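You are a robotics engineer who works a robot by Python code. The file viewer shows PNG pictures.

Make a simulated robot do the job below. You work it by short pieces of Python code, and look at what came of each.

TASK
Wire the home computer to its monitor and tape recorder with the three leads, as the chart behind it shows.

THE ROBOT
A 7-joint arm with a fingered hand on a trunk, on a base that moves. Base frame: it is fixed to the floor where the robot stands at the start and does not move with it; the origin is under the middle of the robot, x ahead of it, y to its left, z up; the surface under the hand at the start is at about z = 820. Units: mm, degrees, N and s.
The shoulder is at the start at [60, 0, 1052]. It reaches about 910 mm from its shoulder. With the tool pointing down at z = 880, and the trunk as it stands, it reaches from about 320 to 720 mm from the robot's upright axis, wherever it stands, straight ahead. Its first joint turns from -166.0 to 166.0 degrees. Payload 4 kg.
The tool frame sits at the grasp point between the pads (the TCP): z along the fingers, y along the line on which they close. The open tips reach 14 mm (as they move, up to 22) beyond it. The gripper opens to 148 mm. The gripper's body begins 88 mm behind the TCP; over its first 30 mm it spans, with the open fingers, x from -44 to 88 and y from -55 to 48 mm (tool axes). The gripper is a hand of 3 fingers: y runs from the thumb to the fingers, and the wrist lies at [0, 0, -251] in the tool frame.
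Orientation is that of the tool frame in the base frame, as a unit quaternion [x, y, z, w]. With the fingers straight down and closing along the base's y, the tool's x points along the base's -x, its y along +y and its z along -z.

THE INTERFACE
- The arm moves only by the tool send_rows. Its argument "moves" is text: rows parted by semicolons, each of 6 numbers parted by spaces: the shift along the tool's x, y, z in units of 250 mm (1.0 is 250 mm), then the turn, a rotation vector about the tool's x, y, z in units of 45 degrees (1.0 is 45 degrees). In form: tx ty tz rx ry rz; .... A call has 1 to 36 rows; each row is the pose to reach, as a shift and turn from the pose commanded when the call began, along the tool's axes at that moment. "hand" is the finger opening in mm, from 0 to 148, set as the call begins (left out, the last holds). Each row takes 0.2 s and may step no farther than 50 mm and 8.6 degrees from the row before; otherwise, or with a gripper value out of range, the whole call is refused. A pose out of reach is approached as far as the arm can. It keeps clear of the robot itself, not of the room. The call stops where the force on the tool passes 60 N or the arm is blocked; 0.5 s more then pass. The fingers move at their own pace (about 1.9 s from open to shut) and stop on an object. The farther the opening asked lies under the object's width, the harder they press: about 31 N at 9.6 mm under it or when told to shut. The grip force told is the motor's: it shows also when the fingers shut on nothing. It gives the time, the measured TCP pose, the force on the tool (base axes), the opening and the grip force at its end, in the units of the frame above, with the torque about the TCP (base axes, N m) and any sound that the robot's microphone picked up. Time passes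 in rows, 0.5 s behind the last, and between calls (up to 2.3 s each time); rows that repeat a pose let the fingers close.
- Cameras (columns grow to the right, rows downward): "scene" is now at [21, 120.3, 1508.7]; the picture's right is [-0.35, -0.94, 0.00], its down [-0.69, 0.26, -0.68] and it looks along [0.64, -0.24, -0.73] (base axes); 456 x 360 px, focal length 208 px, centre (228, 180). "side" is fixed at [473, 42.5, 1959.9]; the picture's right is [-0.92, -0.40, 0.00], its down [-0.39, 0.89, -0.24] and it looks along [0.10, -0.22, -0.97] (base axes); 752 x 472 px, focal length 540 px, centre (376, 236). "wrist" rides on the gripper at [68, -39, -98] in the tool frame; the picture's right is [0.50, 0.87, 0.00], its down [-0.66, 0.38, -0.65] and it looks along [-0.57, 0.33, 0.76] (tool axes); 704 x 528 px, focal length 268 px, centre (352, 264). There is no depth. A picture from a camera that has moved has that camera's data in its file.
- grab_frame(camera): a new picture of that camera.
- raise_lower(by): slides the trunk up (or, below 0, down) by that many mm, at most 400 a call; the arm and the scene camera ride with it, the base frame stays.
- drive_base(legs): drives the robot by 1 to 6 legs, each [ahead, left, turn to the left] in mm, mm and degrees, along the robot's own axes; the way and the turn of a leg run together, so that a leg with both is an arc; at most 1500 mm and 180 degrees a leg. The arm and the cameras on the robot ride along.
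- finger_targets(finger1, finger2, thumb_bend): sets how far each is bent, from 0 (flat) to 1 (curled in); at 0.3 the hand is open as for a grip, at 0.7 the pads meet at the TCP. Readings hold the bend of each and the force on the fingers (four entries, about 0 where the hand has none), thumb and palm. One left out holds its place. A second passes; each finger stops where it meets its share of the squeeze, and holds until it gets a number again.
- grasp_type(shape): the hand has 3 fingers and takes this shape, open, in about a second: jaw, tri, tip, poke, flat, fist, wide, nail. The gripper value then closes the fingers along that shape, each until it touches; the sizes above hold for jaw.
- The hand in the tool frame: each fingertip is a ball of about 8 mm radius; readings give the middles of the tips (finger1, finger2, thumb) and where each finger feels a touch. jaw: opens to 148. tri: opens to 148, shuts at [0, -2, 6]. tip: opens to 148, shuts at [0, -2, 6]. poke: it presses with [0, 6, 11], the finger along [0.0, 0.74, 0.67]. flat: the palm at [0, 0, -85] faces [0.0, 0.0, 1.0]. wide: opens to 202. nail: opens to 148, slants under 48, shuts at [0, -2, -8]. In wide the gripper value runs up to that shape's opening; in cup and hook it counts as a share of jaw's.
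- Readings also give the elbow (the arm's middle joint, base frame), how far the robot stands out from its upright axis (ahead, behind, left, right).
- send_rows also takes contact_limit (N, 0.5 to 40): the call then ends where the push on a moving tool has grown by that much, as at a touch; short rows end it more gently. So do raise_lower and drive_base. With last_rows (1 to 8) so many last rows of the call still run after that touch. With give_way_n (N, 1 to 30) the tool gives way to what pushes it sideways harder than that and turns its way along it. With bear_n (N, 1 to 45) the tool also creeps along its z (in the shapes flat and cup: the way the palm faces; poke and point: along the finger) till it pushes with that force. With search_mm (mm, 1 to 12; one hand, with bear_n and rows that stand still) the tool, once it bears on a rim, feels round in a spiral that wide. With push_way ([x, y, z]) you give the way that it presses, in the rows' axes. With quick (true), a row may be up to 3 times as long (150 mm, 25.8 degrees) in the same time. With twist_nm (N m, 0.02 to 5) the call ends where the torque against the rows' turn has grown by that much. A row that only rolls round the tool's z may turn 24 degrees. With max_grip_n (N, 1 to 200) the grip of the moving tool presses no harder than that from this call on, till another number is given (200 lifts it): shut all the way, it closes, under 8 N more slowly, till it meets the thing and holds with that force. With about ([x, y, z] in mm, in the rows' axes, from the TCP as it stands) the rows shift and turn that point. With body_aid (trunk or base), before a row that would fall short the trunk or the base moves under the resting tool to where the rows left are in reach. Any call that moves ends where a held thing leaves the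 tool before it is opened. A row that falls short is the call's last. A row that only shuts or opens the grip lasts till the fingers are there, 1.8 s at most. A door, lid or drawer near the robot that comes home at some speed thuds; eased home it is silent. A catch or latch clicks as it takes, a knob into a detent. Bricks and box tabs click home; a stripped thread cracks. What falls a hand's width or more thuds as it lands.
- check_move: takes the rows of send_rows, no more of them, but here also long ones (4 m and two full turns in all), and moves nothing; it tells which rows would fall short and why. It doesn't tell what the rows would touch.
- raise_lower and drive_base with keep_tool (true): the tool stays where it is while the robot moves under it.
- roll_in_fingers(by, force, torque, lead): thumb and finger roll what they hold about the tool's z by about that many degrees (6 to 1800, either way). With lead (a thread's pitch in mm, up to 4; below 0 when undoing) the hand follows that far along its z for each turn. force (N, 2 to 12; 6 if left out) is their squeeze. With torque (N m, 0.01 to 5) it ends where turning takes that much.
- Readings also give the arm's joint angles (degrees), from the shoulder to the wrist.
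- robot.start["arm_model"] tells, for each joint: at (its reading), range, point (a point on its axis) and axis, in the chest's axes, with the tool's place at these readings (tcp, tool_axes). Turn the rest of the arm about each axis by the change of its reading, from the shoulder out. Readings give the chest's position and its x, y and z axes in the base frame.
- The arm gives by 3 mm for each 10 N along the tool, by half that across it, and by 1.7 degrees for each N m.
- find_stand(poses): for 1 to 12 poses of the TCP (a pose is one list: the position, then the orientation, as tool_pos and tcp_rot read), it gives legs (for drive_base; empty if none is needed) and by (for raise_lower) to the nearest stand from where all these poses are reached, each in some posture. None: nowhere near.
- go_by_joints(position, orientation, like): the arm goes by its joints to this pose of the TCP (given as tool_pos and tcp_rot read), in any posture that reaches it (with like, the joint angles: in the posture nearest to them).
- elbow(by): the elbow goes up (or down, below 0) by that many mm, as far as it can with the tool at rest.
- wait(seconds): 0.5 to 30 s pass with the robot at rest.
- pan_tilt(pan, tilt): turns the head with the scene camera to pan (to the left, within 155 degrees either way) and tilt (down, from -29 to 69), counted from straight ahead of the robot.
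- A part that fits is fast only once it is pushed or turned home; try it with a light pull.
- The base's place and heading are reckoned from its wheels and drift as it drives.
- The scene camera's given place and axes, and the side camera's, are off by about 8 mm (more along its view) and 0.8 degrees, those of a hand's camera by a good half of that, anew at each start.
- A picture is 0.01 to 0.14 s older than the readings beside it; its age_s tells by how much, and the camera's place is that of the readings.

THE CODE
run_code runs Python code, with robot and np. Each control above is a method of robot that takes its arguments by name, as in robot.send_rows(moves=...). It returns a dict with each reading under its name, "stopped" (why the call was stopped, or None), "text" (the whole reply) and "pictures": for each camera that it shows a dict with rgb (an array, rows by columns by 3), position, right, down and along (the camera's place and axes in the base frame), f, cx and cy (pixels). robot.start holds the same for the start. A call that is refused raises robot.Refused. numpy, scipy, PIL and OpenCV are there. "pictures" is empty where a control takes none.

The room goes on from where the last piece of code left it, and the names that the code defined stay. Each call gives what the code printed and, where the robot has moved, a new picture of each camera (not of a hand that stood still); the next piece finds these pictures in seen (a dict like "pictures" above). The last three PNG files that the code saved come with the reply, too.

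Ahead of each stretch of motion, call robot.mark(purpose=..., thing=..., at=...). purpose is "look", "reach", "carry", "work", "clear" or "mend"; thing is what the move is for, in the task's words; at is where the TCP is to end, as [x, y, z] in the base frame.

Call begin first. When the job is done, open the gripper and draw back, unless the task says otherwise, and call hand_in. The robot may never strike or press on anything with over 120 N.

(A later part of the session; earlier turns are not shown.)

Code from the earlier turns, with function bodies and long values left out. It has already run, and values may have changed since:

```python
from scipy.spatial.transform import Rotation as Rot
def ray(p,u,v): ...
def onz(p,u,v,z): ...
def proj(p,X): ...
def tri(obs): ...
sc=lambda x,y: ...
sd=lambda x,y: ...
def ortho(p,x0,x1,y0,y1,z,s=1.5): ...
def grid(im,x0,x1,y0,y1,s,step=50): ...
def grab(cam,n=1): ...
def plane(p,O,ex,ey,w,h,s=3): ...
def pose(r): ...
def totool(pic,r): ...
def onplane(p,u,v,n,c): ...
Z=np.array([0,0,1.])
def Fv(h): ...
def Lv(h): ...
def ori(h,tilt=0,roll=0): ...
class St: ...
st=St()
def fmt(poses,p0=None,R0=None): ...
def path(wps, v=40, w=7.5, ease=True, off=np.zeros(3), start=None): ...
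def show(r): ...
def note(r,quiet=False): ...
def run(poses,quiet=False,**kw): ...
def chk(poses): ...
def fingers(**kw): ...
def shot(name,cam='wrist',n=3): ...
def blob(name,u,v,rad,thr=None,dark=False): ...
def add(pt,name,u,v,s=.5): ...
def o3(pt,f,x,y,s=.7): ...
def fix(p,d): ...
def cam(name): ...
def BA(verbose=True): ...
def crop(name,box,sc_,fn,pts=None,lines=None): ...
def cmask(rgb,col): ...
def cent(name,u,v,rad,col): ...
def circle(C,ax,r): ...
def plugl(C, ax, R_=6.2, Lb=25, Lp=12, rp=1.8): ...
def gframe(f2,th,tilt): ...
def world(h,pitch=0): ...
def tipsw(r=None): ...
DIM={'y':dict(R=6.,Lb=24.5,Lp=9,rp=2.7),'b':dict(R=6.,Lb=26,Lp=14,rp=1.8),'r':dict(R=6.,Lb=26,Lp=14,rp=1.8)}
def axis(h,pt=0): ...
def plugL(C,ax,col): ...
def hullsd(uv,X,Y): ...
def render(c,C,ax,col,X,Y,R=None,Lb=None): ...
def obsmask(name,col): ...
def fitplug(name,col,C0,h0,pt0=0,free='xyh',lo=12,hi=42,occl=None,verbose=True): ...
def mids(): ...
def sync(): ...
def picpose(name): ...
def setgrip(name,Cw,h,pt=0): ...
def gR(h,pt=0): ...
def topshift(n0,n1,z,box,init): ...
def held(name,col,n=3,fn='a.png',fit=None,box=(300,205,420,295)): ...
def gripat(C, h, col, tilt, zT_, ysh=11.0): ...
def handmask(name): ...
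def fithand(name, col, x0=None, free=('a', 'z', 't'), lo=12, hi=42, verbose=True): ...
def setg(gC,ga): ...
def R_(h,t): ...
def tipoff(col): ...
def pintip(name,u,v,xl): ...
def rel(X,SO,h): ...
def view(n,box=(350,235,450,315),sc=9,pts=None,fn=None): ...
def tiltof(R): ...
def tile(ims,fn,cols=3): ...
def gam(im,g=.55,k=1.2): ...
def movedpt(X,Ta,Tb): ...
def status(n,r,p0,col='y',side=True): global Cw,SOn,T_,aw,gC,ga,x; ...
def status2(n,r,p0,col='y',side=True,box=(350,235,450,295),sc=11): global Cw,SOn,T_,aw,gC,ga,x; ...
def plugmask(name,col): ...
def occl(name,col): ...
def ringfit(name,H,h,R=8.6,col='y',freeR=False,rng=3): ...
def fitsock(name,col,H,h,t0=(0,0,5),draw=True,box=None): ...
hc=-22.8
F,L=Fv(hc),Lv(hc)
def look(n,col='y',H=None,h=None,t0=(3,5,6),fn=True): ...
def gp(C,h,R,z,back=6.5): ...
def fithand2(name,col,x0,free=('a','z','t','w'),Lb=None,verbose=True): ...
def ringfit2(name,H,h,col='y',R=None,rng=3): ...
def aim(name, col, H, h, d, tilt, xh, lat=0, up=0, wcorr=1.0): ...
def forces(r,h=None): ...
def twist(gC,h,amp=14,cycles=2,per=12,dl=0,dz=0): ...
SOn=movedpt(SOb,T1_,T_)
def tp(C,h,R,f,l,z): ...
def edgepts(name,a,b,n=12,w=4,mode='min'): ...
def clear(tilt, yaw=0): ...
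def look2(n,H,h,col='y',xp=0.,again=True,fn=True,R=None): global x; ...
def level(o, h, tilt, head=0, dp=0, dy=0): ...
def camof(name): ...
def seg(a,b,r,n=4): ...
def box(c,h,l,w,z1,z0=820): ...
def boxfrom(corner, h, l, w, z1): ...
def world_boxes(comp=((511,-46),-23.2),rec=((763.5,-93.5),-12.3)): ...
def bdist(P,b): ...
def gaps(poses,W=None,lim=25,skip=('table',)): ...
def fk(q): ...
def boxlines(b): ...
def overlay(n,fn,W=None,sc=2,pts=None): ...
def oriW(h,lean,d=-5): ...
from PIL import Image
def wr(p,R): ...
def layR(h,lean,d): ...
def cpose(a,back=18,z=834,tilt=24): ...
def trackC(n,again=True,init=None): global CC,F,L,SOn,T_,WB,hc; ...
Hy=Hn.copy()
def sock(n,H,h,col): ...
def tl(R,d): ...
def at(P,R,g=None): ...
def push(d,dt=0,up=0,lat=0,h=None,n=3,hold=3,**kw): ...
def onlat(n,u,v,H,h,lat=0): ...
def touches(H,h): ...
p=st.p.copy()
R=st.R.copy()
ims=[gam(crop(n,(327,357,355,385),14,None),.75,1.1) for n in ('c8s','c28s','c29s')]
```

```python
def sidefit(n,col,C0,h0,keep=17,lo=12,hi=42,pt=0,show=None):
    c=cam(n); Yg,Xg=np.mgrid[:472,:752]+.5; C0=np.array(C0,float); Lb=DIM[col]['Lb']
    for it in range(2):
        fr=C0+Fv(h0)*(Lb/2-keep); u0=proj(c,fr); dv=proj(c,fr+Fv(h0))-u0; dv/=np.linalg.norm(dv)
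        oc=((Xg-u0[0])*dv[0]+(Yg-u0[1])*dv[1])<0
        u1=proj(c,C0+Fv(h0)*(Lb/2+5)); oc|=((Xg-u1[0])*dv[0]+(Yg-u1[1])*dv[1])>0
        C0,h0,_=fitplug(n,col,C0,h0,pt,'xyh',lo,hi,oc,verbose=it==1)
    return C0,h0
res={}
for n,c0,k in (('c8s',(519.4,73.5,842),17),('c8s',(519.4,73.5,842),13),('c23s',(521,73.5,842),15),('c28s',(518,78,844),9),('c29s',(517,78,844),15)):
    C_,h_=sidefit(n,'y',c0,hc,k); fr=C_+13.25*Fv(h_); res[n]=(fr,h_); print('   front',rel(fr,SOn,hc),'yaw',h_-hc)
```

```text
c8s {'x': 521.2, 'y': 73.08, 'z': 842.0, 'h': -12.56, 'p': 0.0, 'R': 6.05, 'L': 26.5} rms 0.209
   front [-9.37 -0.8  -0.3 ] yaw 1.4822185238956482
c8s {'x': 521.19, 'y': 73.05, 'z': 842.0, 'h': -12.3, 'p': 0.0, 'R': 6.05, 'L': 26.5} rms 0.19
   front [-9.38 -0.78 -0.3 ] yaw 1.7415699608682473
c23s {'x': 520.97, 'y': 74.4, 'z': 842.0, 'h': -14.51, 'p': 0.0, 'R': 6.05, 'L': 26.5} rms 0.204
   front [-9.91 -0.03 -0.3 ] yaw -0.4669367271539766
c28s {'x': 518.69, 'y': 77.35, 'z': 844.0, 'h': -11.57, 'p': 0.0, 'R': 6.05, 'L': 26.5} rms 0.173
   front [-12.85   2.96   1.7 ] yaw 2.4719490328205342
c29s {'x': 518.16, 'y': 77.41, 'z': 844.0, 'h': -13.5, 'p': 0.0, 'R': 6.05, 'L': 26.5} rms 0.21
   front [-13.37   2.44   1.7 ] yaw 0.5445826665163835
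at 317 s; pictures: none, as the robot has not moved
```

```python
Hy=Hy+.8*F; FR0=rel(res['c8s'][0],SOn,hc)
def swing(g,dyaw,dtilt,d=0,lat=0,up=0,h=None,n=2,hold=1,**kw):
    h=hc if h is None else h; Pc=st.p+st.R@g; R0=st.R.copy(); Q=[]
    for i in range(1,n+1):
        a=i/n; R=Rot.from_rotvec(Z*np.radians(dyaw*a)).as_matrix()@Rot.from_rotvec(-Lv(h)*np.radians(dtilt*a)).as_matrix()@R0
        Q.append((Pc+min(1,2*a)*d*Fv(h)*(d<0)+a*(d*Fv(h)*(d>0)+up*Z+lat*Lv(h))-R@g,R))
    r=run(Q+[Q[-1]]*hold,**kw); forces(r,h); return r
gPin=np.array([1.3,2.1,1.0])
swing(gPin,-4,-3.5,d=-1.5,lat=-1.0,n=3,hold=2); touches(Hy,hc)
shot('c30w','wrist',5); shot('c30s','side',8)
C_,h_=sidefit('c30s','y',(516,74,842),hc,15); print('front',rel(C_+13.25*Fv(h_),SOn,hc)-FR0+[-6.6,0,0],'yaw',h_-hc)
Image.fromarray(gam(crop('c30w',(325,225,445,300),8,None),.6,1.15)).save('a.png')
ims=[gam(crop(n,(327,357,355,385),14,None),.75,1.1) for n in ('c8s','c29s','c30s')]; Image.fromarray(np.hstack(ims)).save('b.png')
```

```text
t 318.4 stopped: None | pos [497.3, 81.5, 842.6] F [0.2, -0.6, -0.2] T [-0.01, 0.0, -0.01] 
  bend [0.72, 0.73, 1.0] ff [5.3, 5.4, 0.1, 0.0, 0.0, 0.1] tips [[7.9, 0.3, 1.1], [-6.0, -0.1, -0.1], [0.3, 28.1, -39.8]] w 35.5 gf 5.0 
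  q [-63.0, 38.3, -38.3, 114.6, 7.5, 16.4, 45.5] elbow [161.1, 83.6, 1294.1] chest [-22.8, -110.2, 1050.9]
  >> mean force: [-0.33, 0.22, -0.26]
  >> touch: [[4.9, 2.4, 0.7], [-2.6, 2.2, 1.9], -]
  >> joints allow a turn about the tool's z of: [180.0, -280.0]
  meas-cmd [-0.07  0.25 -0.03] [ 0.22  0.01 -0.04]
 F [ 0.34 -0.53 -0.2 ] mean [-0.37  0.13 -0.26]
touch [array([-42.78,   2.93,   0.61]), array([-42.87,  -4.57,  -0.59]), None] tips [array([-44.31,   6.03,  -0.67]), array([-46.01,  -7.8 ,   0.16])]
c30s {'x': 516.48, 'y': 75.8, 'z': 842.0, 'h': -10.96, 'p': 0.0, 'R': 6.05, 'L': 26.5} rms 0.226
front [-11.84   1.83   0.  ] yaw 3.0873498666682586
at 318 s; pictures: scene, wrist, side, a.png, b.png
```

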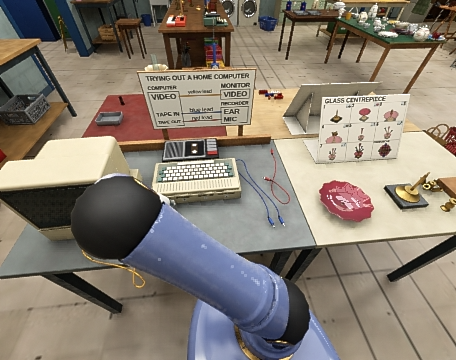

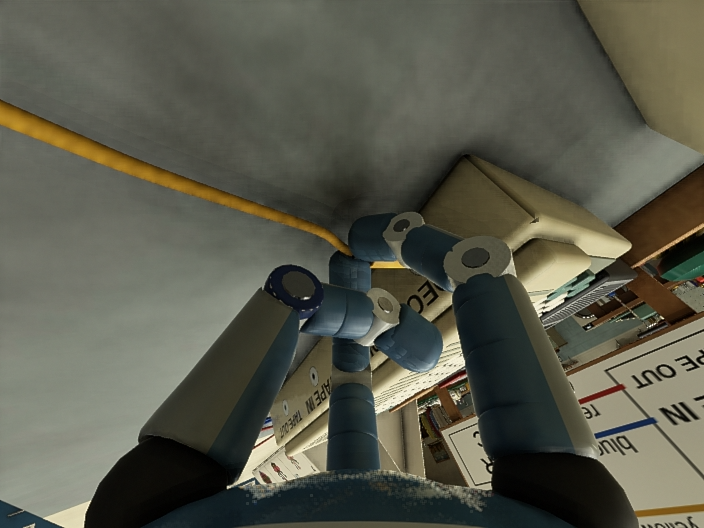

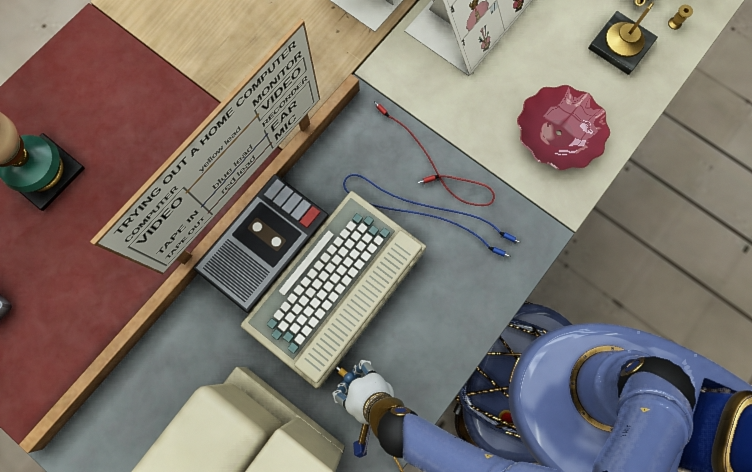

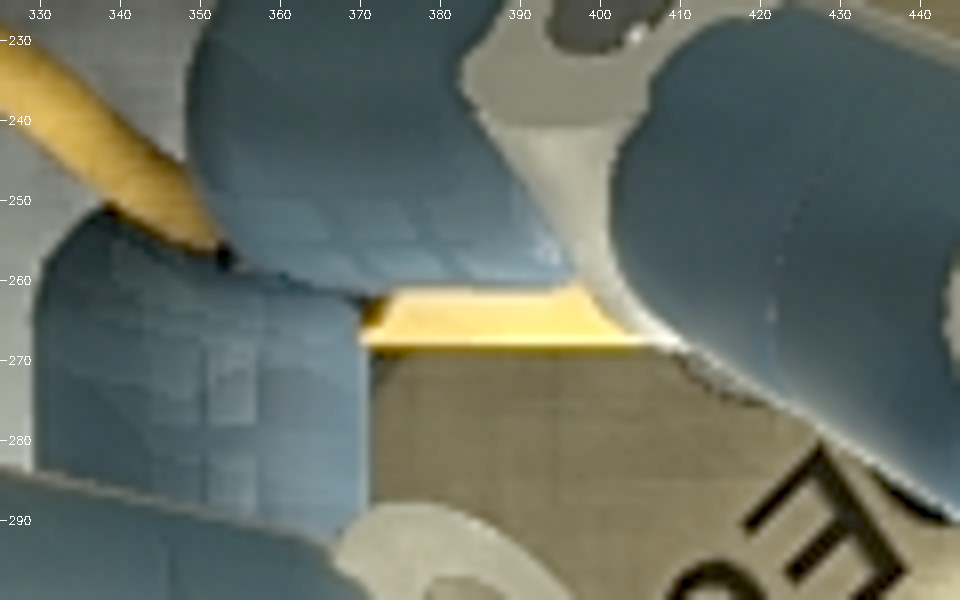

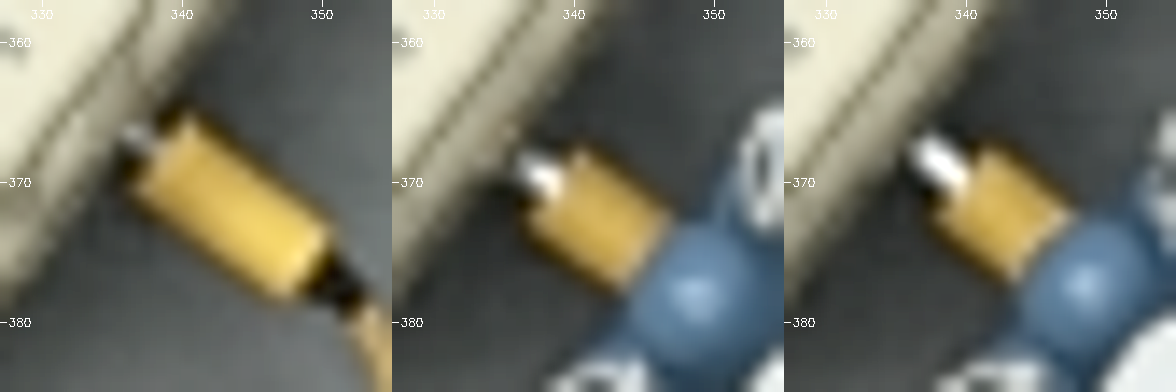

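```python
swing(gPin,-1,0,d=.5,lat=-1.8,up=-.9,n=2,hold=1)
shot('c31s','side',8); shot('c31w','wrist',4)
C_,h_=sidefit('c31s','y',(516,74,842),hc,15); fr=rel(C_+13.25*Fv(h_),SOn,hc)-FR0+[-6.6,0,0]; print('front',fr,'yaw',h_-hc)
robot.mark(purpose='work',thing='yellow plug',at=[float(v) for v in st.p+12*F])
push(9,0,lat=float(np.clip(-fr[1]*.7,-1,1)),n=6,hold=2); touches(Hy,hc)
shot('c32w','wrist',5); shot('c32s','side',8)
C_,h_=sidefit('c32s','y',(520,73,842),hc,13); fr=rel(C_+13.25*Fv(h_),SOn,hc)-FR0+[-6.6,0,0]; print('front',fr,'yaw',h_-hc)
Image.fromarray(gam(crop('c32w',(325,225,445,300),8,None),.6,1.15)).save('a.png')
ims=[gam(crop(n,(327,357,355,385),14,None),.75,1.1) for n in ('c8s','c31s','c32s')]; Image.fromarray(np.hstack(ims)).save('b.png')
```

```text
t 319.2 stopped: None | pos [498.6, 78.6, 842.2] F [0.2, -1.4, -0.3] T [0.0, 0.04, 0.0] 
  bend [0.72, 0.73, 1.0] ff [5.2, 5.3, 0.1, 0.1, 0.0, 0.0] tips [[7.9, 0.3, 1.1], [-6.0, -0.1, -0.1], [0.3, 28.1, -39.8]] w 35.5 gf 5.1 
  q [-63.1, 38.6, -38.7, 114.5, 7.8, 16.8, 46.1] elbow [163.3, 87.4, 1293.6] chest [-22.6, -110.2, 1050.9]
  >> touch: [[5.5, 2.4, 0.3], [-3.2, 1.8, 1.4], -]
  >> joints allow a turn about the tool's z of: [180.0, -280.0]
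  meas-cmd [ 1.19 -0.83  0.47] [ 0.24 -0.03  0.12]
 F [ 0.53 -1.31 -0.3 ] mean [0. 0. 0.]
c31s {'x': 516.48, 'y': 74.22, 'z': 842.0, 'h': -17.49, 'p': 0.0, 'R': 6.05, 'L': 26.5} rms 0.223
front [-11.47  -1.21   0.  ] yaw -3.4435912511693054
t 320.8 stopped: None | pos [505.5, 79.3, 840.2] F [-5.4, 1.9, 0.5] T [0.0, -0.01, 0.02] 
  bend [0.72, 0.73, 1.0] ff [8.3, 4.9, 0.0, 0.1, 0.0, 0.1] tips [[7.5, -1.4, -0.2], [-6.0, -0.1, -0.1], [-0.2, 27.9, -38.3]] w 34.9 gf 7.1 
  q [-61.7, 39.0, -37.9, 113.3, 7.8, 17.1, 45.4] elbow [170.5, 86.4, 1294.9] chest [-23.1, -110.1, 1050.9]
  >> mean force: [-5.21, 1.99, -0.42]
  >> touch: [[5.0, 1.7, 0.7], [-3.6, 0.2, -0.7], -]
  >> joints allow a turn about the tool's z of: [180.0, -280.0]
  meas-cmd [-0.85  1.23 -1.53] [0.31 0.06 0.22]
 F [-5.7   0.53  0.5 ] mean [-5.54  0.67 -0.42]
touch [array([-34.85,   2.89,  -2.1 ]), array([-37.43,  -5.55,  -1.56]), None] tips [array([-37.84,   5.62,  -2.66]), array([-37.6 ,  -7.94,  -2.25])]
c32s {'x': 521.39, 'y': 73.24, 'z': 842.0, 'h': -9.95, 'p': 0.0, 'R': 6.05, 'L': 26.5} rms 0.251
front [-6.47  0.78  0.  ] yaw 4.0881059816448975
at 321 s; pictures: scene, wrist, side, a.png, b.png
```

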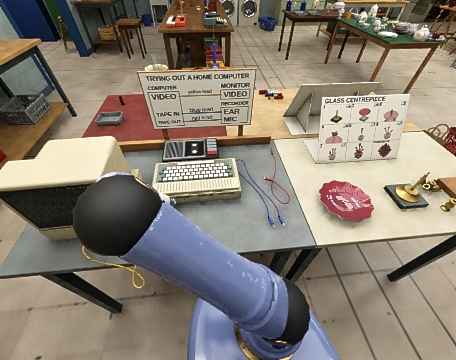

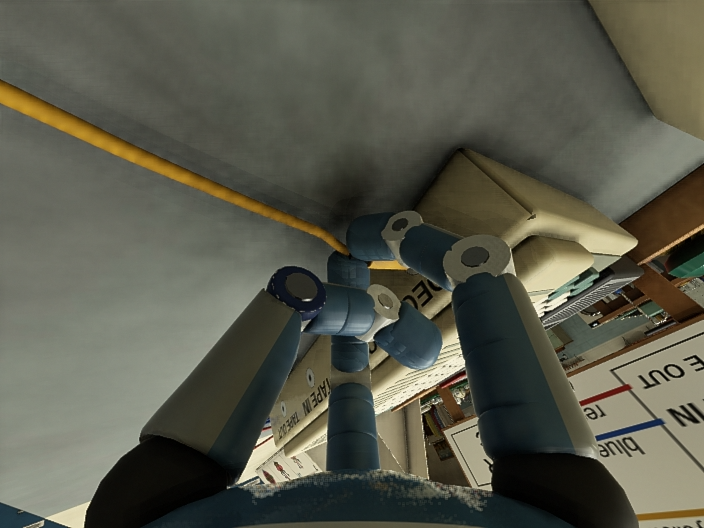

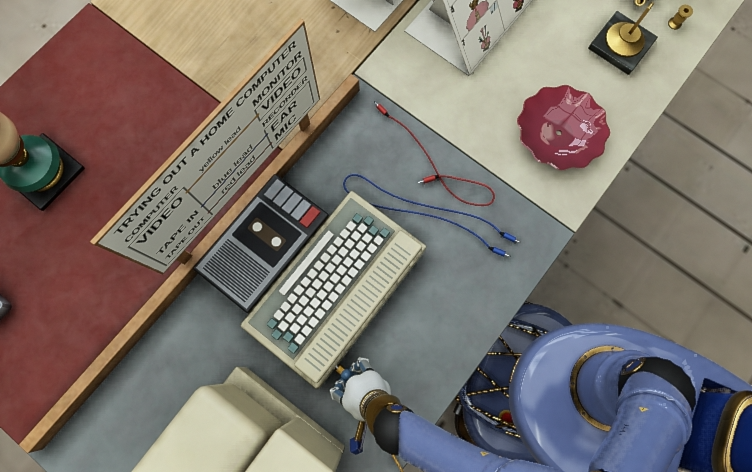

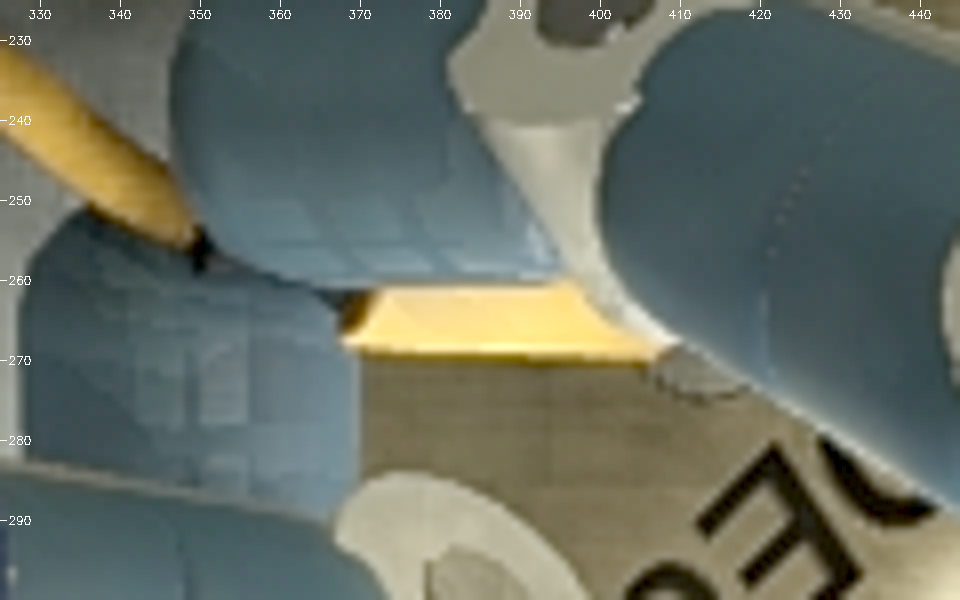

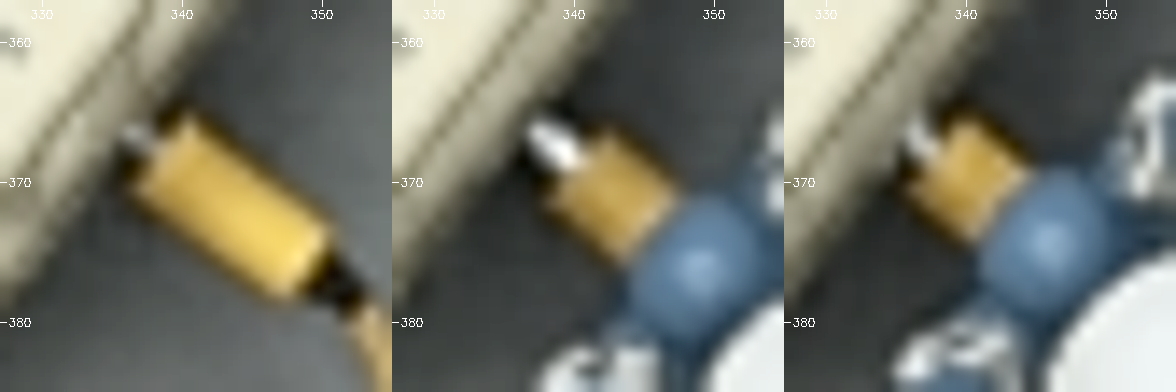

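```python
push(9,0,up=1.6,lat=.6,n=5,hold=3); touches(Hy,hc)
shot('c33w','wrist',5); shot('c33s','side',8)
C_,h_=sidefit('c33s','y',(524,73,842),hc,12); fr=rel(C_+13.25*Fv(h_),SOn,hc)-FR0+[-6.6,0,0]; print('front',fr,'yaw',h_-hc)
Image.fromarray(gam(crop('c33w',(325,225,445,300),8,None),.6,1.15)).save('a.png')
ims=[gam(crop(n,(327,357,355,385),14,None),.75,1.1) for n in ('c8s','c32s','c33s')]; Image.fromarray(np.hstack(ims)).save('b.png')
```

```text
t 322.5 stopped: None | pos [512.6, 77.1, 843.0] F [-7.3, 1.8, 0.6] T [0.01, 0.0, 0.0] 
  bend [0.73, 0.74, 1.0] ff [8.3, 6.2, 0.1, 0.0, 0.0, 0.0] tips [[7.9, -2.0, -0.9], [-6.1, -3.2, -1.6], [-0.2, 27.6, -39.7]] w 35.8 gf 7.0 
  q [-60.3, 39.4, -37.3, 111.8, 7.9, 17.8, 44.7] elbow [174.6, 85.6, 1293.0] chest [-22.0, -110.6, 1051.2]
  >> mean force: [-8.13, 2.25, -0.03]
  >> touch: [[5.3, -0.6, -0.8], [-3.2, -1.6, -0.9], -]
  >> joints allow a turn about the tool's z of: [180.0, -280.0]
  >> heard: snap
  meas-cmd [-2.62  0.63 -0.33] [0.31 0.06 0.22]
 F [-7.52 -0.03  0.6 ] mean [-8.43  0.21 -0.03]
touch [array([-30.13,   2.98,   1.02]), array([-31.67,  -5.43,   0.62]), None] tips [array([-31.24,   5.66,   0.51]), array([-33.62,  -8.2 ,   0.52])]
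c33s {'x': 527.0, 'y': 70.84, 'z': 842.0, 'h': -4.0, 'p': 0.0, 'R': 6.05, 'L': 26.5} rms 0.315
front [-0.62  1.18  0.  ] yaw 10.0451794701165
at 323 s; pictures: scene, wrist, side, a.png, b.png
```

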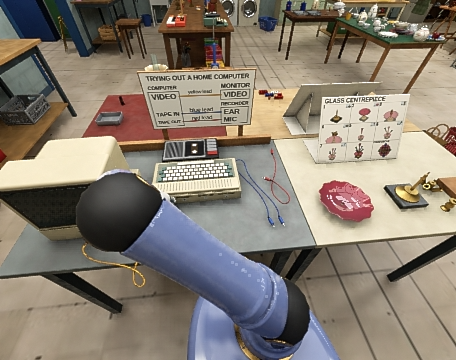

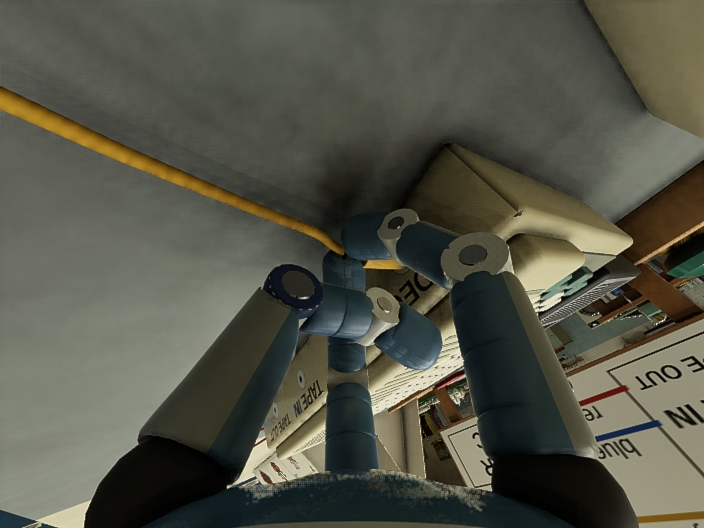

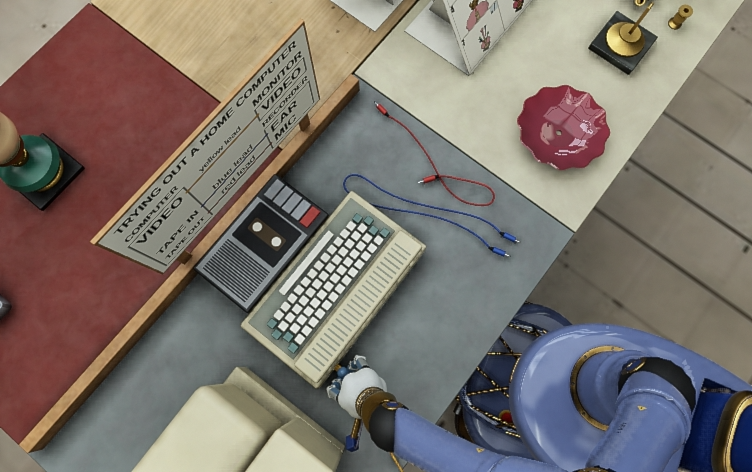

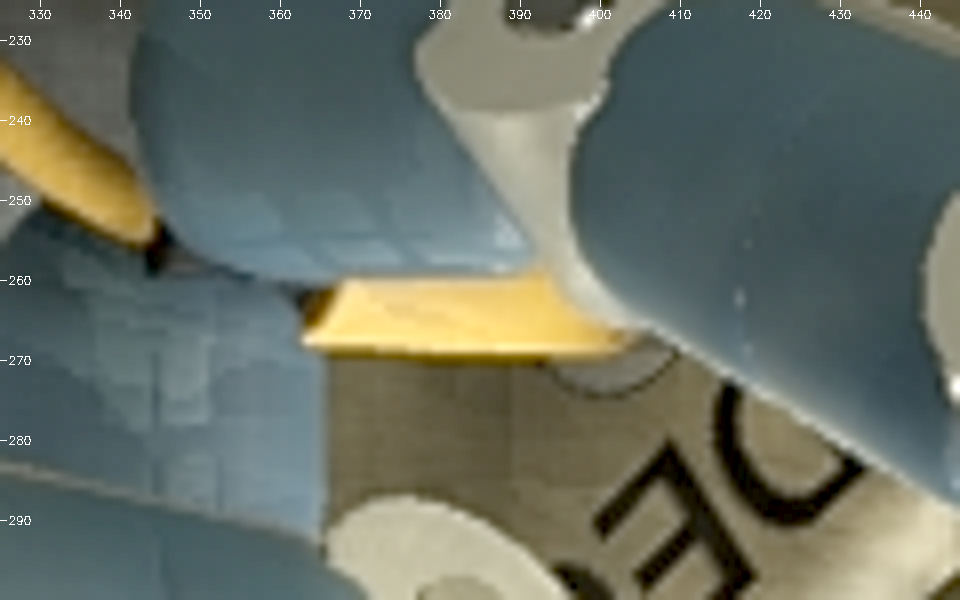

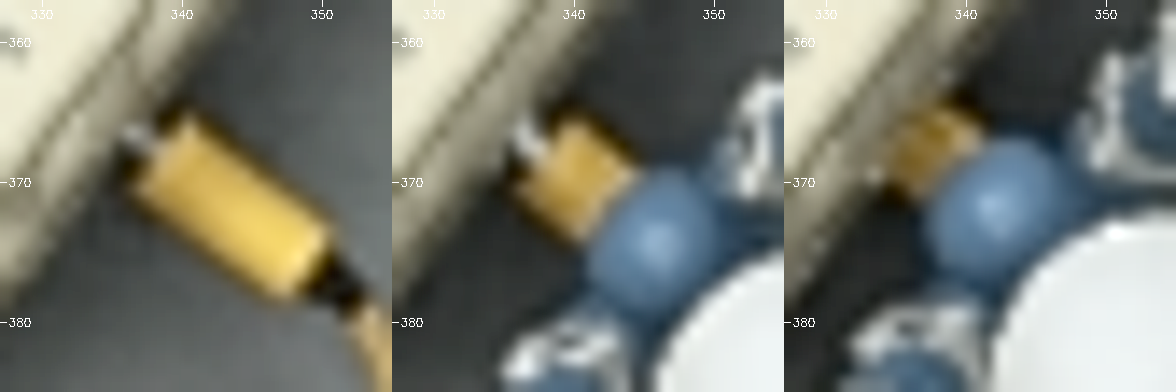

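```python
push(-10.5,0,n=4,hold=3); touches(Hy,hc)
shot('c34s','side',6)
robot.mark(purpose='clear',thing='yellow plug',at=[float(v) for v in st.p+60*Z-15*F])
fingers(finger1=0.64,finger2=0.64)
shot('c34w','wrist',4); o=sock('c34w',Hy,hc,'y')
ims=[gam(crop(n,(327,357,355,385),14,None),.75,1.1) for n in ('c8s','c33s','c34s')]; Image.fromarray(np.hstack(ims)).save('b.png')
for nm,uv in (('b1',(499.5,251.5)),('b2',(510,237))):
    C0=onz(cam('c34s'),*uv,825.5); print(nm,C0); print(fitplug('c34s','b',C0,178))
```

```text
t 324.0 stopped: None | pos [507.6, 78.9, 842.5] F [2.8, -0.6, 0.4] T [-0.02, 0.03, 0.0] 
  bend [0.72, 0.72, 1.0] ff [5.9, 4.6, 0.1, 0.0, 0.0, 0.1] tips [[7.6, 2.4, 1.2], [-6.0, 1.6, -0.1], [-0.5, 27.6, -39.3]] w 34.7 gf 5.1 
  q [-61.7, 39.0, -38.1, 113.1, 7.8, 17.2, 45.5] elbow [168.6, 85.6, 1292.5] chest [-21.7, -109.9, 1050.0]
  >> mean force: [2.76, -0.58, 0.04]
  >> touch: [[5.4, 4.0, 1.0], [-3.3, 3.0, 0.5], -]
  >> joints allow a turn about the tool's z of: [180.0, -280.0]
  meas-cmd [ 2.56 -0.11 -0.83] [ 0.24 -0.03  0.12]
 F [2.86 0.1  0.4 ] mean [2.82 0.11 0.04]
touch [array([-30.49,   3.25,   0.96]), array([-32.25,  -5.35,   0.92]), None] tips [array([-31.67,   5.54,   0.07]), array([-33.96,  -7.93,   0.82])]
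t 325.0 stopped: None | pos [505.7, 79.3, 842.6] F [0.1, -1.0, -0.1] T [0.01, -0.03, 0.0] 
  bend [0.65, 0.64, 1.0] ff [0.0, 0.0, 0.0, 0.1, 0.1, 0.0] tips [[17.2, 8.8, 3.6], [-17.2, 9.9, 3.9], [0.1, 28.3, -40.7]] w 36.2 gf 0.0 
  q [-61.9, 39.0, -38.1, 113.2, 7.8, 17.3, 45.5] elbow [166.5, 82.0, 1292.0] chest [-22.0, -109.8, 1050.0]
  >> mean force: [0.85, -0.18, 0.14]
c34w yaw -1.0 pitch -1.7 gap 0.0 ecc -0.2 0.4 rms 0.155
  ring [-0.02 -0.26  0.25] q 5.3 in hand [ 3.76 21.35  8.9 ] face ahead of TCP 36.6
b1 [ 319.38 -289.46  825.5 ]
c34s {'x': 321.03, 'y': -288.91, 'z': 825.5, 'h': 181.08, 'p': 0.0, 'R': 5.5, 'L': 24.0} rms 0.194
(array([ 321.03, -288.91,  825.5 ]), np.float64(181.0835808333065), 0)
b2 [ 309.95 -328.68  825.5 ]
c34s {'x': 311.17, 'y': -328.14, 'z': 825.5, 'h': 176.51, 'p': 0.0, 'R': 5.5, 'L': 24.0} rms 0.2
(array([ 311.17, -328.14,  825.5 ]), np.float64(176.5078341393544), 0)
at 325 s; pictures: scene, wrist, side, c34w.png, b.png
```

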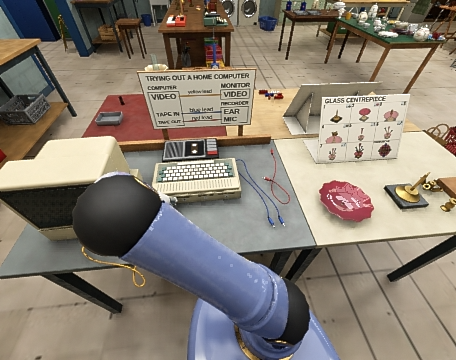

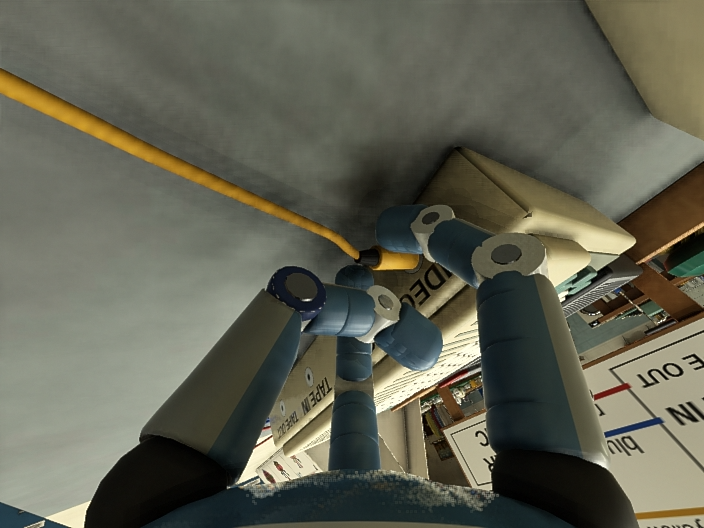

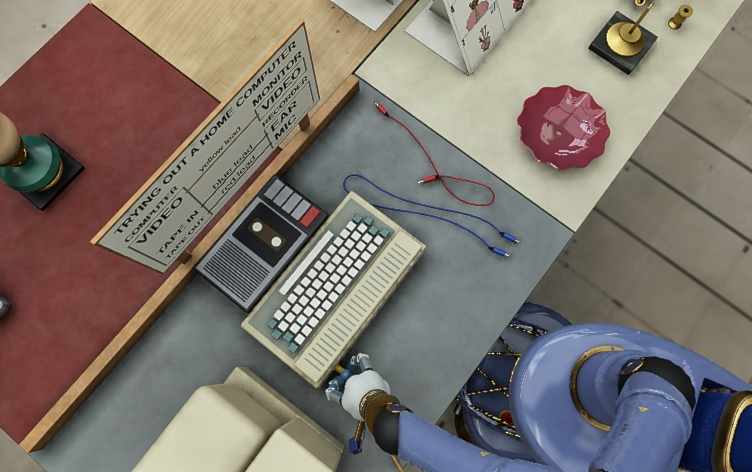

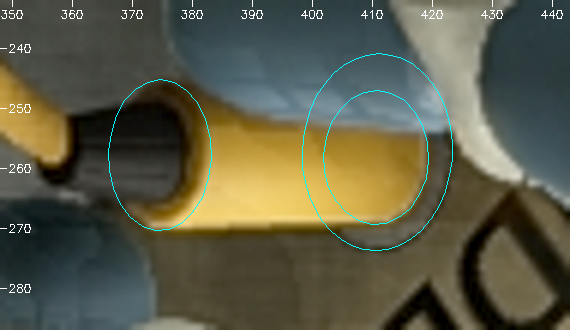

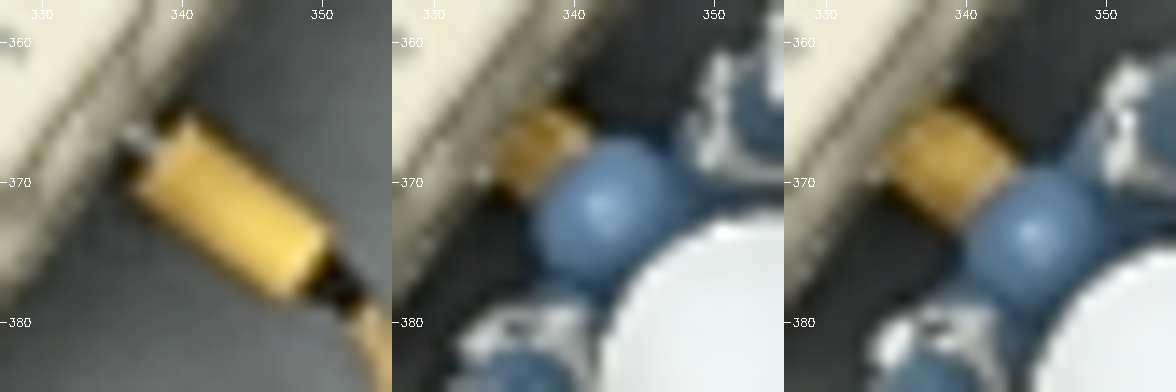

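```python
OFF=np.array([1.5,3.5]); WB=world_boxes((CC,hc),((782,-96.5),-13.6))
Cb=np.array([321.0+1.5,-288.9+3.5,825.5]); hb=-179.
mtN=np.array([-.1,8.1,-8.0]); mt=mtN.copy()
sync(); p=st.p.copy()
up_=(p+42*Z-12*F,ori(-19,25))
R=ori(hb,25); pg=gp(Cb,hb,R,868,back=7)
P=path([up_,((440,-50,925),ori(-70,14)),((360,-220,915),ori(-145,16)),(pg,R)],v=36,w=7.8); print(len(P),gaps(P[2:],skip=())); t=robot.check_move(moves=fmt(P))['text']; print(t)
if 'every row' in t:
    run(P[:3],quiet=True)
    robot.mark(purpose='reach',thing='blue plug',at=[float(v) for v in pg])
    run(P[3:],hand=17,max_grip_n=30)
    fingers(thumb_bend=1.0)
    if st.r['bend'][2]<.97: fingers(thumb_bend=1.0)
    shot('b1w','wrist',4)
    view('b1w',(290,160,450,300),6,pts=[Cb],fn='a.png')
```

```text
25 {('cam', 'monfront'): (17.7, 0)}
every row is in reach
fingertips at the last pose, as now bent (base frame): [[322.0, -302.0, 860.0], [321.0, -268.0, 860.0], [323.0, -285.0, 908.0]]
t 330.9 stopped: None | pos [332.6, -286.0, 857.5] F [0.6, -0.6, 0.1] T [0.02, 0.02, 0.0] 
  bend [0.71, 0.71, 0.59] ff [0.0, 0.0, 0.0, 0.1, 0.1, 0.1] tips [[14.0, 7.5, -8.5], [-13.9, 8.3, -8.1], [-0.1, -16.3, -8.2]] w 16.5 gf 0.1 
  q [-24.6, 55.4, -67.3, 110.4, 35.9, 70.6, 119.4] elbow [313.1, -23.8, 1226.8] chest [-21.9, -110.1, 1050.2]
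  >> joints allow a turn about the tool's z of: [80.0, -360.0]
  meas-cmd [-0.86 -0.69  0.17] [-0.   -0.01 -0.25]
t 332.0 stopped: None | pos [332.8, -285.7, 857.8] F [0.5, -0.1, 0.4] T [0.0, 0.01, 0.0] 
  bend [0.71, 0.71, 1.0] ff [0.0, 0.1, 0.0, 0.1, 0.0, 0.0] tips [[14.0, 7.5, -8.5], [-13.9, 8.3, -8.1], [0.4, 27.7, -37.9]] w 23.1 gf 0.0 
  q [-24.7, 55.3, -67.3, 110.5, 36.0, 70.5, 119.3] elbow [311.7, -22.4, 1234.1] chest [-21.9, -109.9, 1050.2]
  >> mean force: [-0.03, -0.09, -0.01]
at 332 s; pictures: scene, wrist, side, a.png
```

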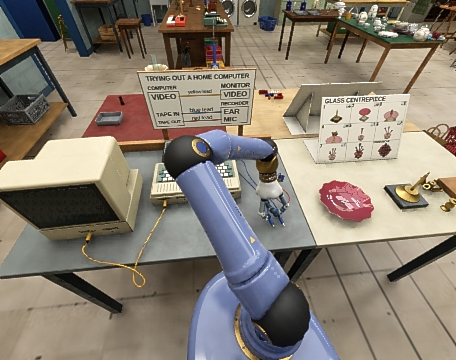

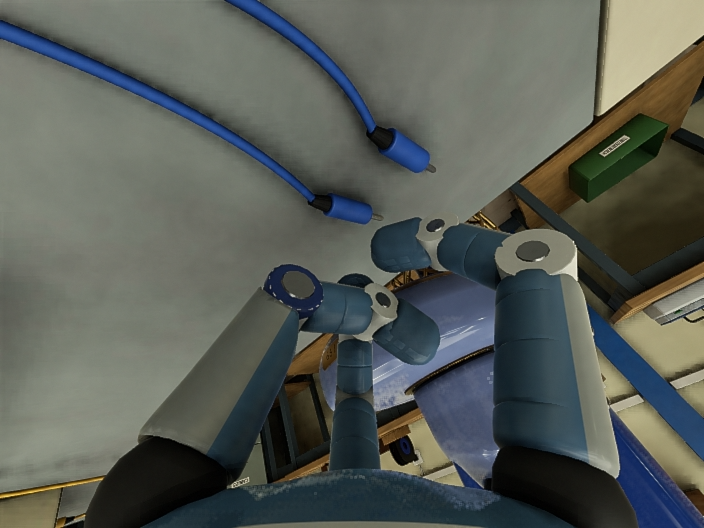

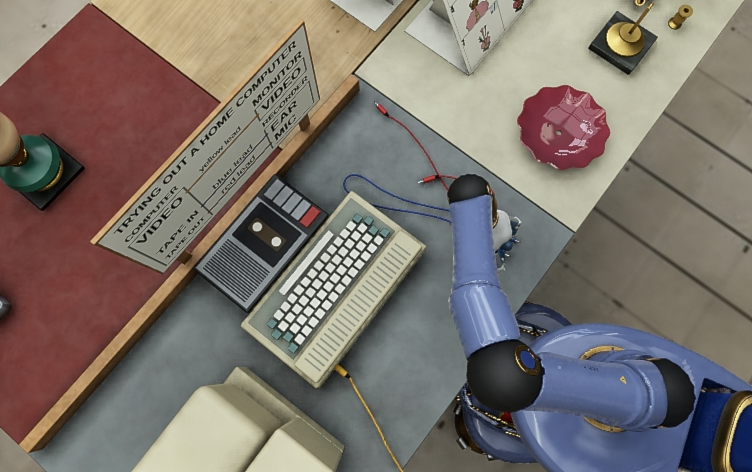

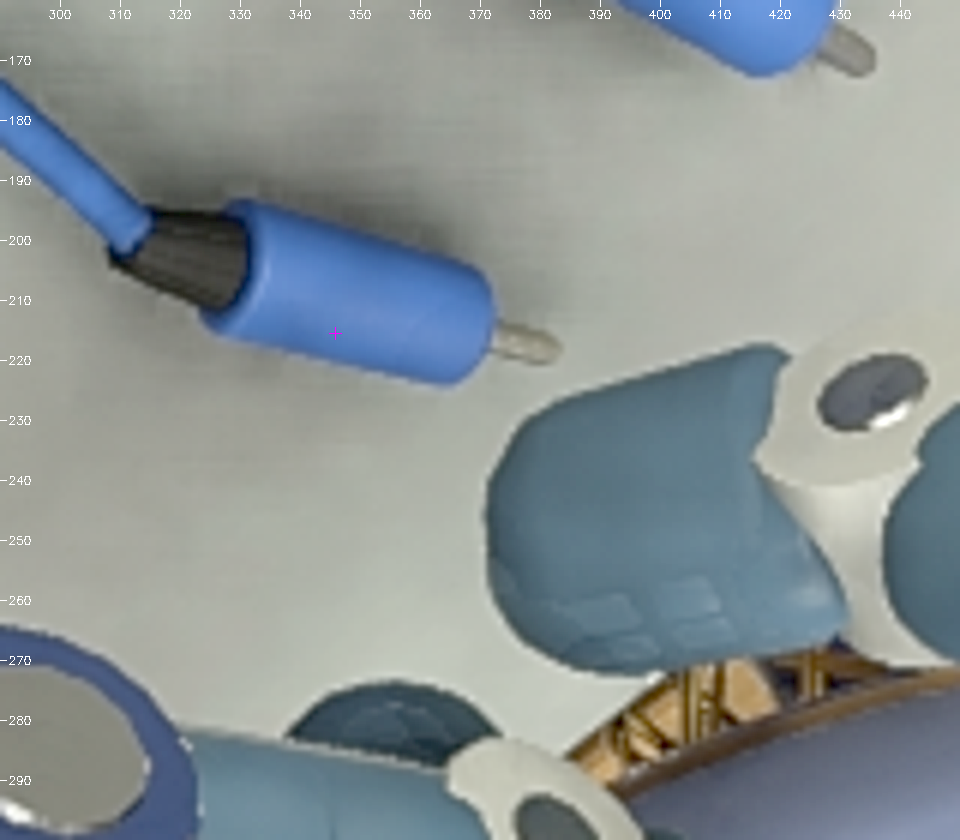

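```python
v,hand=obsmask('b1w','b'); print(v[210,348],v[204,340],v[218,350],v[245,390],v[262,395],v[230,330],v[204,320])
C1,h1,_=fitplug('b1w','b',Cb+[0,-4,0],hb,0,'xyh',lo=15,hi=55)
fitplug('b1w','b',C1,h1,0,'xyhRL',lo=15,hi=55)
C2b,h2b,_=fitplug('b1w','b',[312.7,-328,825.5],176.5,0,'xyh',lo=15,hi=55)
im=gam(crop('b1w',(295,180,395,240),9,None,lines=plugL(C1,axis(h1,0),'b')),.7,1.1); Image.fromarray(im).save('a.png')
```

```text
68.85 75.69999999999999 69.6 15.849999999999994 17.599999999999994 -17.650000000000006 -4.850000000000001
b1w {'x': 323.23, 'y': -289.16, 'z': 825.5, 'h': -179.05, 'p': 0.0, 'R': 5.5, 'L': 24.0} rms 0.18
b1w {'x': 323.54, 'y': -289.15, 'z': 825.5, 'h': -179.82, 'p': 0.0, 'R': 5.54, 'L': 26.17} rms 0.086
b1w {'x': 313.54, 'y': -328.72, 'z': 825.5, 'h': 177.12, 'p': 0.0, 'R': 5.5, 'L': 24.0} rms 0.217
at 332 s; pictures: a.png
```

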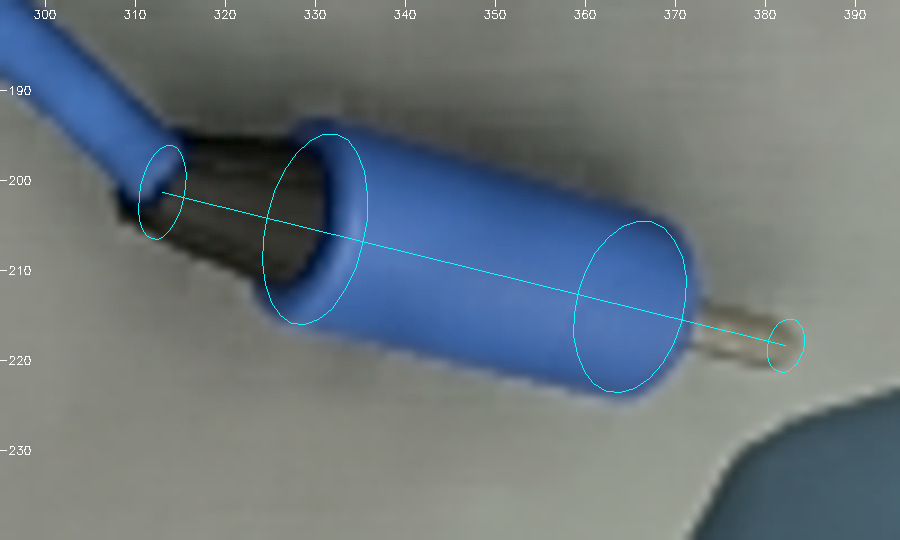

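```python
for k in 'br': DIM[k]['Lb']=26.0; DIM[k]['Lp']=13.7
LH={'b':(15,55),'r':(10,60),'y':(12,42)}
def approach(C,h,n,col,z=843,back=7.5,tilt=25):
    global mt
    mt=np.mean(np.array(st.r['fingertips'])[:2],0); pp,RR=pose(st.r); R=ori(h,tilt); tgt=gp(C,h,R,z,back)
    e=st.p-pp; run(path([(tgt+e*[1,1,.5],R@RR.T@st.R)],v=14,ease=False))
    shot(n,'wrist',4); C_,h_,_=fitplug(n,col,C,h,0,'xy',*LH[col],occl=occl(n,col)); m=np.mean(tipsw(st.r)[:2],0)
    print('tips mid rel plug',rel(m,C_,h),'moved',rel(C_,C,h))
    u=proj(cam(n),C_).astype(int); Image.fromarray(gam(crop(n,(u[0]-55,u[1]-30,u[0]+45,u[1]+40),9,None,lines=plugL(C_,axis(h,0),col)),.7,1.1)).save('a.png')
    return C_,m
Cb=np.array([323.54,-289.15,825.5]); hb=-179.6
Cb2,m=approach(Cb,hb,'b2w','b')
```

```text
t 332.9 stopped: None | pos [334.1, -287.7, 833.8] F [0.1, 0.0, 0.4] T [-0.02, 0.0, -0.02] 
  bend [0.71, 0.71, 1.0] ff [0.0, 0.0, 0.0, 0.0, 0.1, 0.0] tips [[14.0, 7.5, -8.5], [-13.9, 8.3, -8.1], [0.5, 28.0, -38.4]] w 24.4 gf 0.1 
  q [-22.2, 58.2, -64.4, 109.3, 38.0, 69.1, 119.4] elbow [325.9, -26.5, 1215.1] chest [-22.0, -109.9, 1050.2]
  >> joints allow a turn about the tool's z of: [70.0, -360.0]
  meas-cmd [-1.25  0.93  1.9 ] [ 0.08  0.17 -0.26]
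b2w {'x': 322.44, 'y': -289.33, 'z': 825.5, 'h': -179.6, 'p': 0.0, 'R': 5.5, 'L': 26.0} rms 0.319
tips mid rel plug [-8.09 -1.47 19.19] moved [1.1  0.17 0.  ]
at 333 s; pictures: scene, wrist, side, a.png
```

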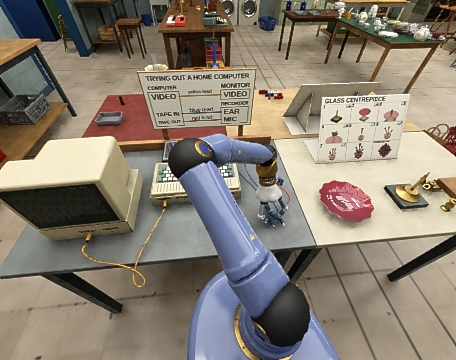

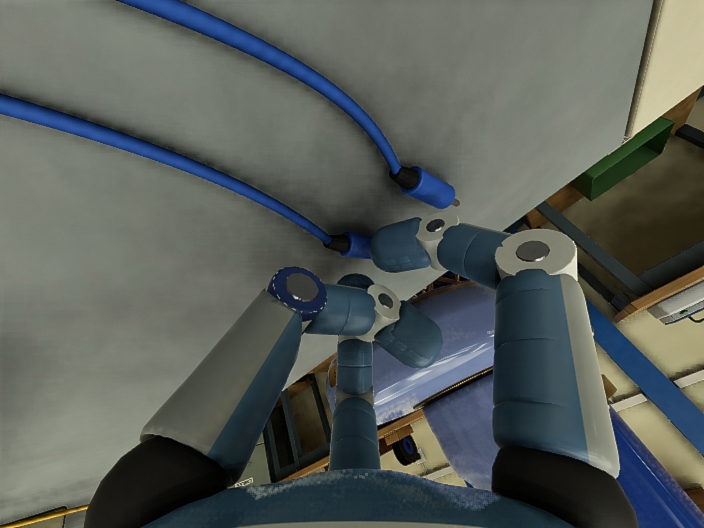

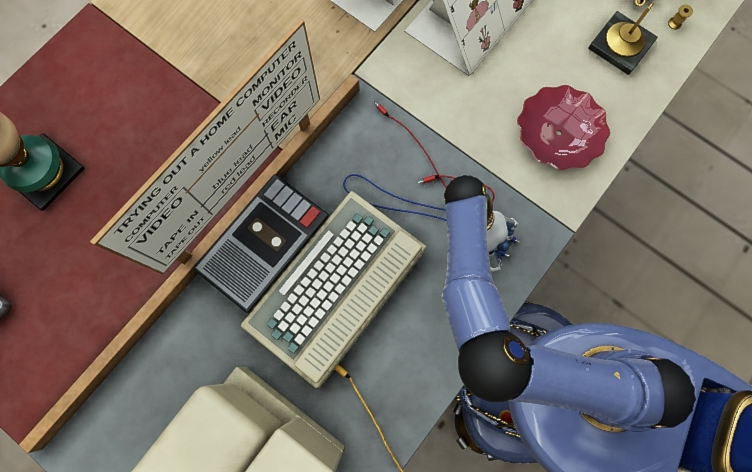

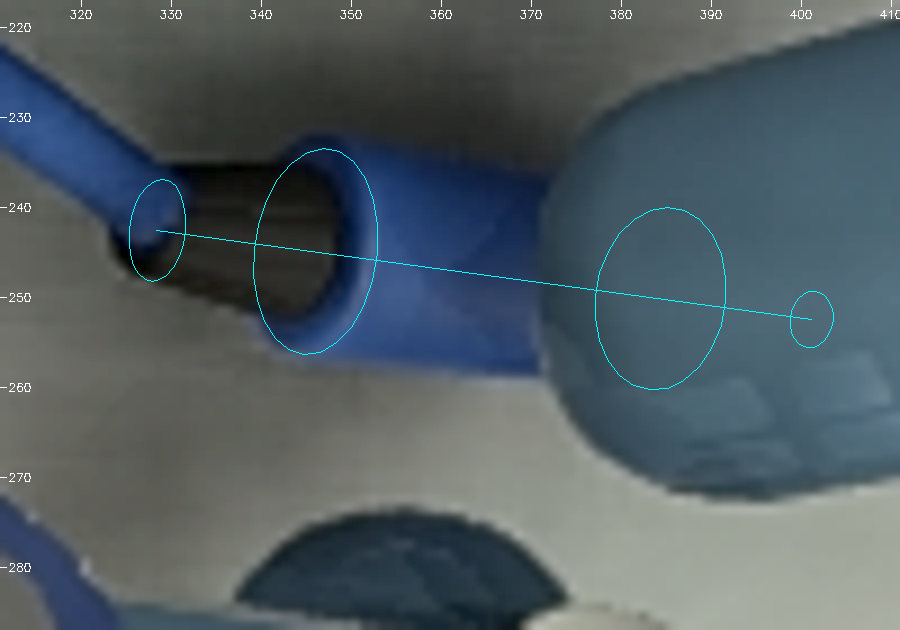

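```python
def grab(C,m,h,col,n,back=7.5,z=832.1):
    d=np.r_[(C-back*Fv(h))[:2],z]-m
    run([(st.p+d*[1,1,.35],st.R),(st.p+d*[1,1,.75],st.R),(st.p+d,st.R),(st.p+d,st.R)]); forces(st.r,h)
    shot(n,'wrist',3); C_,h_,_=fitplug(n,col,C,h,0,'xy',*LH[col],occl=occl(n,col)); m=np.mean(tipsw(st.r)[:2],0); e=rel(m,C_,h)
    print('tips mid rel plug',e,'rear px',proj(cam(n),C_-13*Fv(h)))
    if abs(e[1])<1.9 and -10.5<e[0]<-4 and e[2]<8.2:
        fingers(finger1=1.0,finger2=1.0); forces(st.r,h); shot(n+'g','wrist',3); n=n+'g'
    Image.fromarray(gam(crop(n,(315,230,415,300),9,None),.7,1.1)).save('a.png')
grab(Cb2+[.5,0,0],m,hb,'b','b3w')
```

```text
t 334.0 stopped: None | pos [333.2, -290.5, 821.0] F [-0.6, 0.4, -0.1] T [-0.04, 0.01, -0.01] 
  bend [0.71, 0.71, 1.0] ff [0.0, 0.1, 0.0, 0.0, 0.0, 0.0] tips [[14.0, 7.5, -8.5], [-13.9, 8.3, -8.1], [0.0, 27.7, -39.6]] w 25.4 gf 0.0 
  q [-21.4, 59.3, -63.1, 109.4, 39.1, 67.7, 119.0] elbow [323.8, -30.9, 1208.8] chest [-21.9, -110.0, 1050.2]
  >> joints allow a turn about the tool's z of: [70.0, -360.0]
  meas-cmd [-2.07 -0.4   1.69] [-0.01  0.07 -0.32]
 F [ 0.6 -0.4 -0.1] mean [0. 0. 0.]
b3w {'x': 323.32, 'y': -291.54, 'z': 825.5, 'h': -179.6, 'p': 0.0, 'R': 5.5, 'L': 26.0} rms 0.359
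tips mid rel plug [-6.3  -0.91  6.38] rear px [353.1  265.57]
t 335.1 stopped: None | pos [333.2, -290.5, 820.8] F [0.4, 0.2, 0.0] T [0.01, 0.0, 0.02] 
  bend [0.74, 0.74, 1.0] ff [12.6, 12.4, 0.0, 0.1, 0.0, 0.1] tips [[10.7, 2.4, -10.0], [-11.2, 2.4, -9.5], [0.0, 27.7, -39.6]] w 26.8 gf 11.8 
  q [-21.3, 59.3, -63.1, 109.4, 39.1, 67.6, 119.0] elbow [323.8, -30.9, 1208.8] chest [-21.9, -110.0, 1050.2]
  >> mean force: [-0.08, 0.06, -0.07]
  >> touch: [[5.2, 2.5, -3.8], [-5.5, 2.3, -5.0], -]
 F [-0.4 -0.2  0. ] mean [ 0.08 -0.06 -0.07]
at 335 s; pictures: scene, wrist, side, a.png
```

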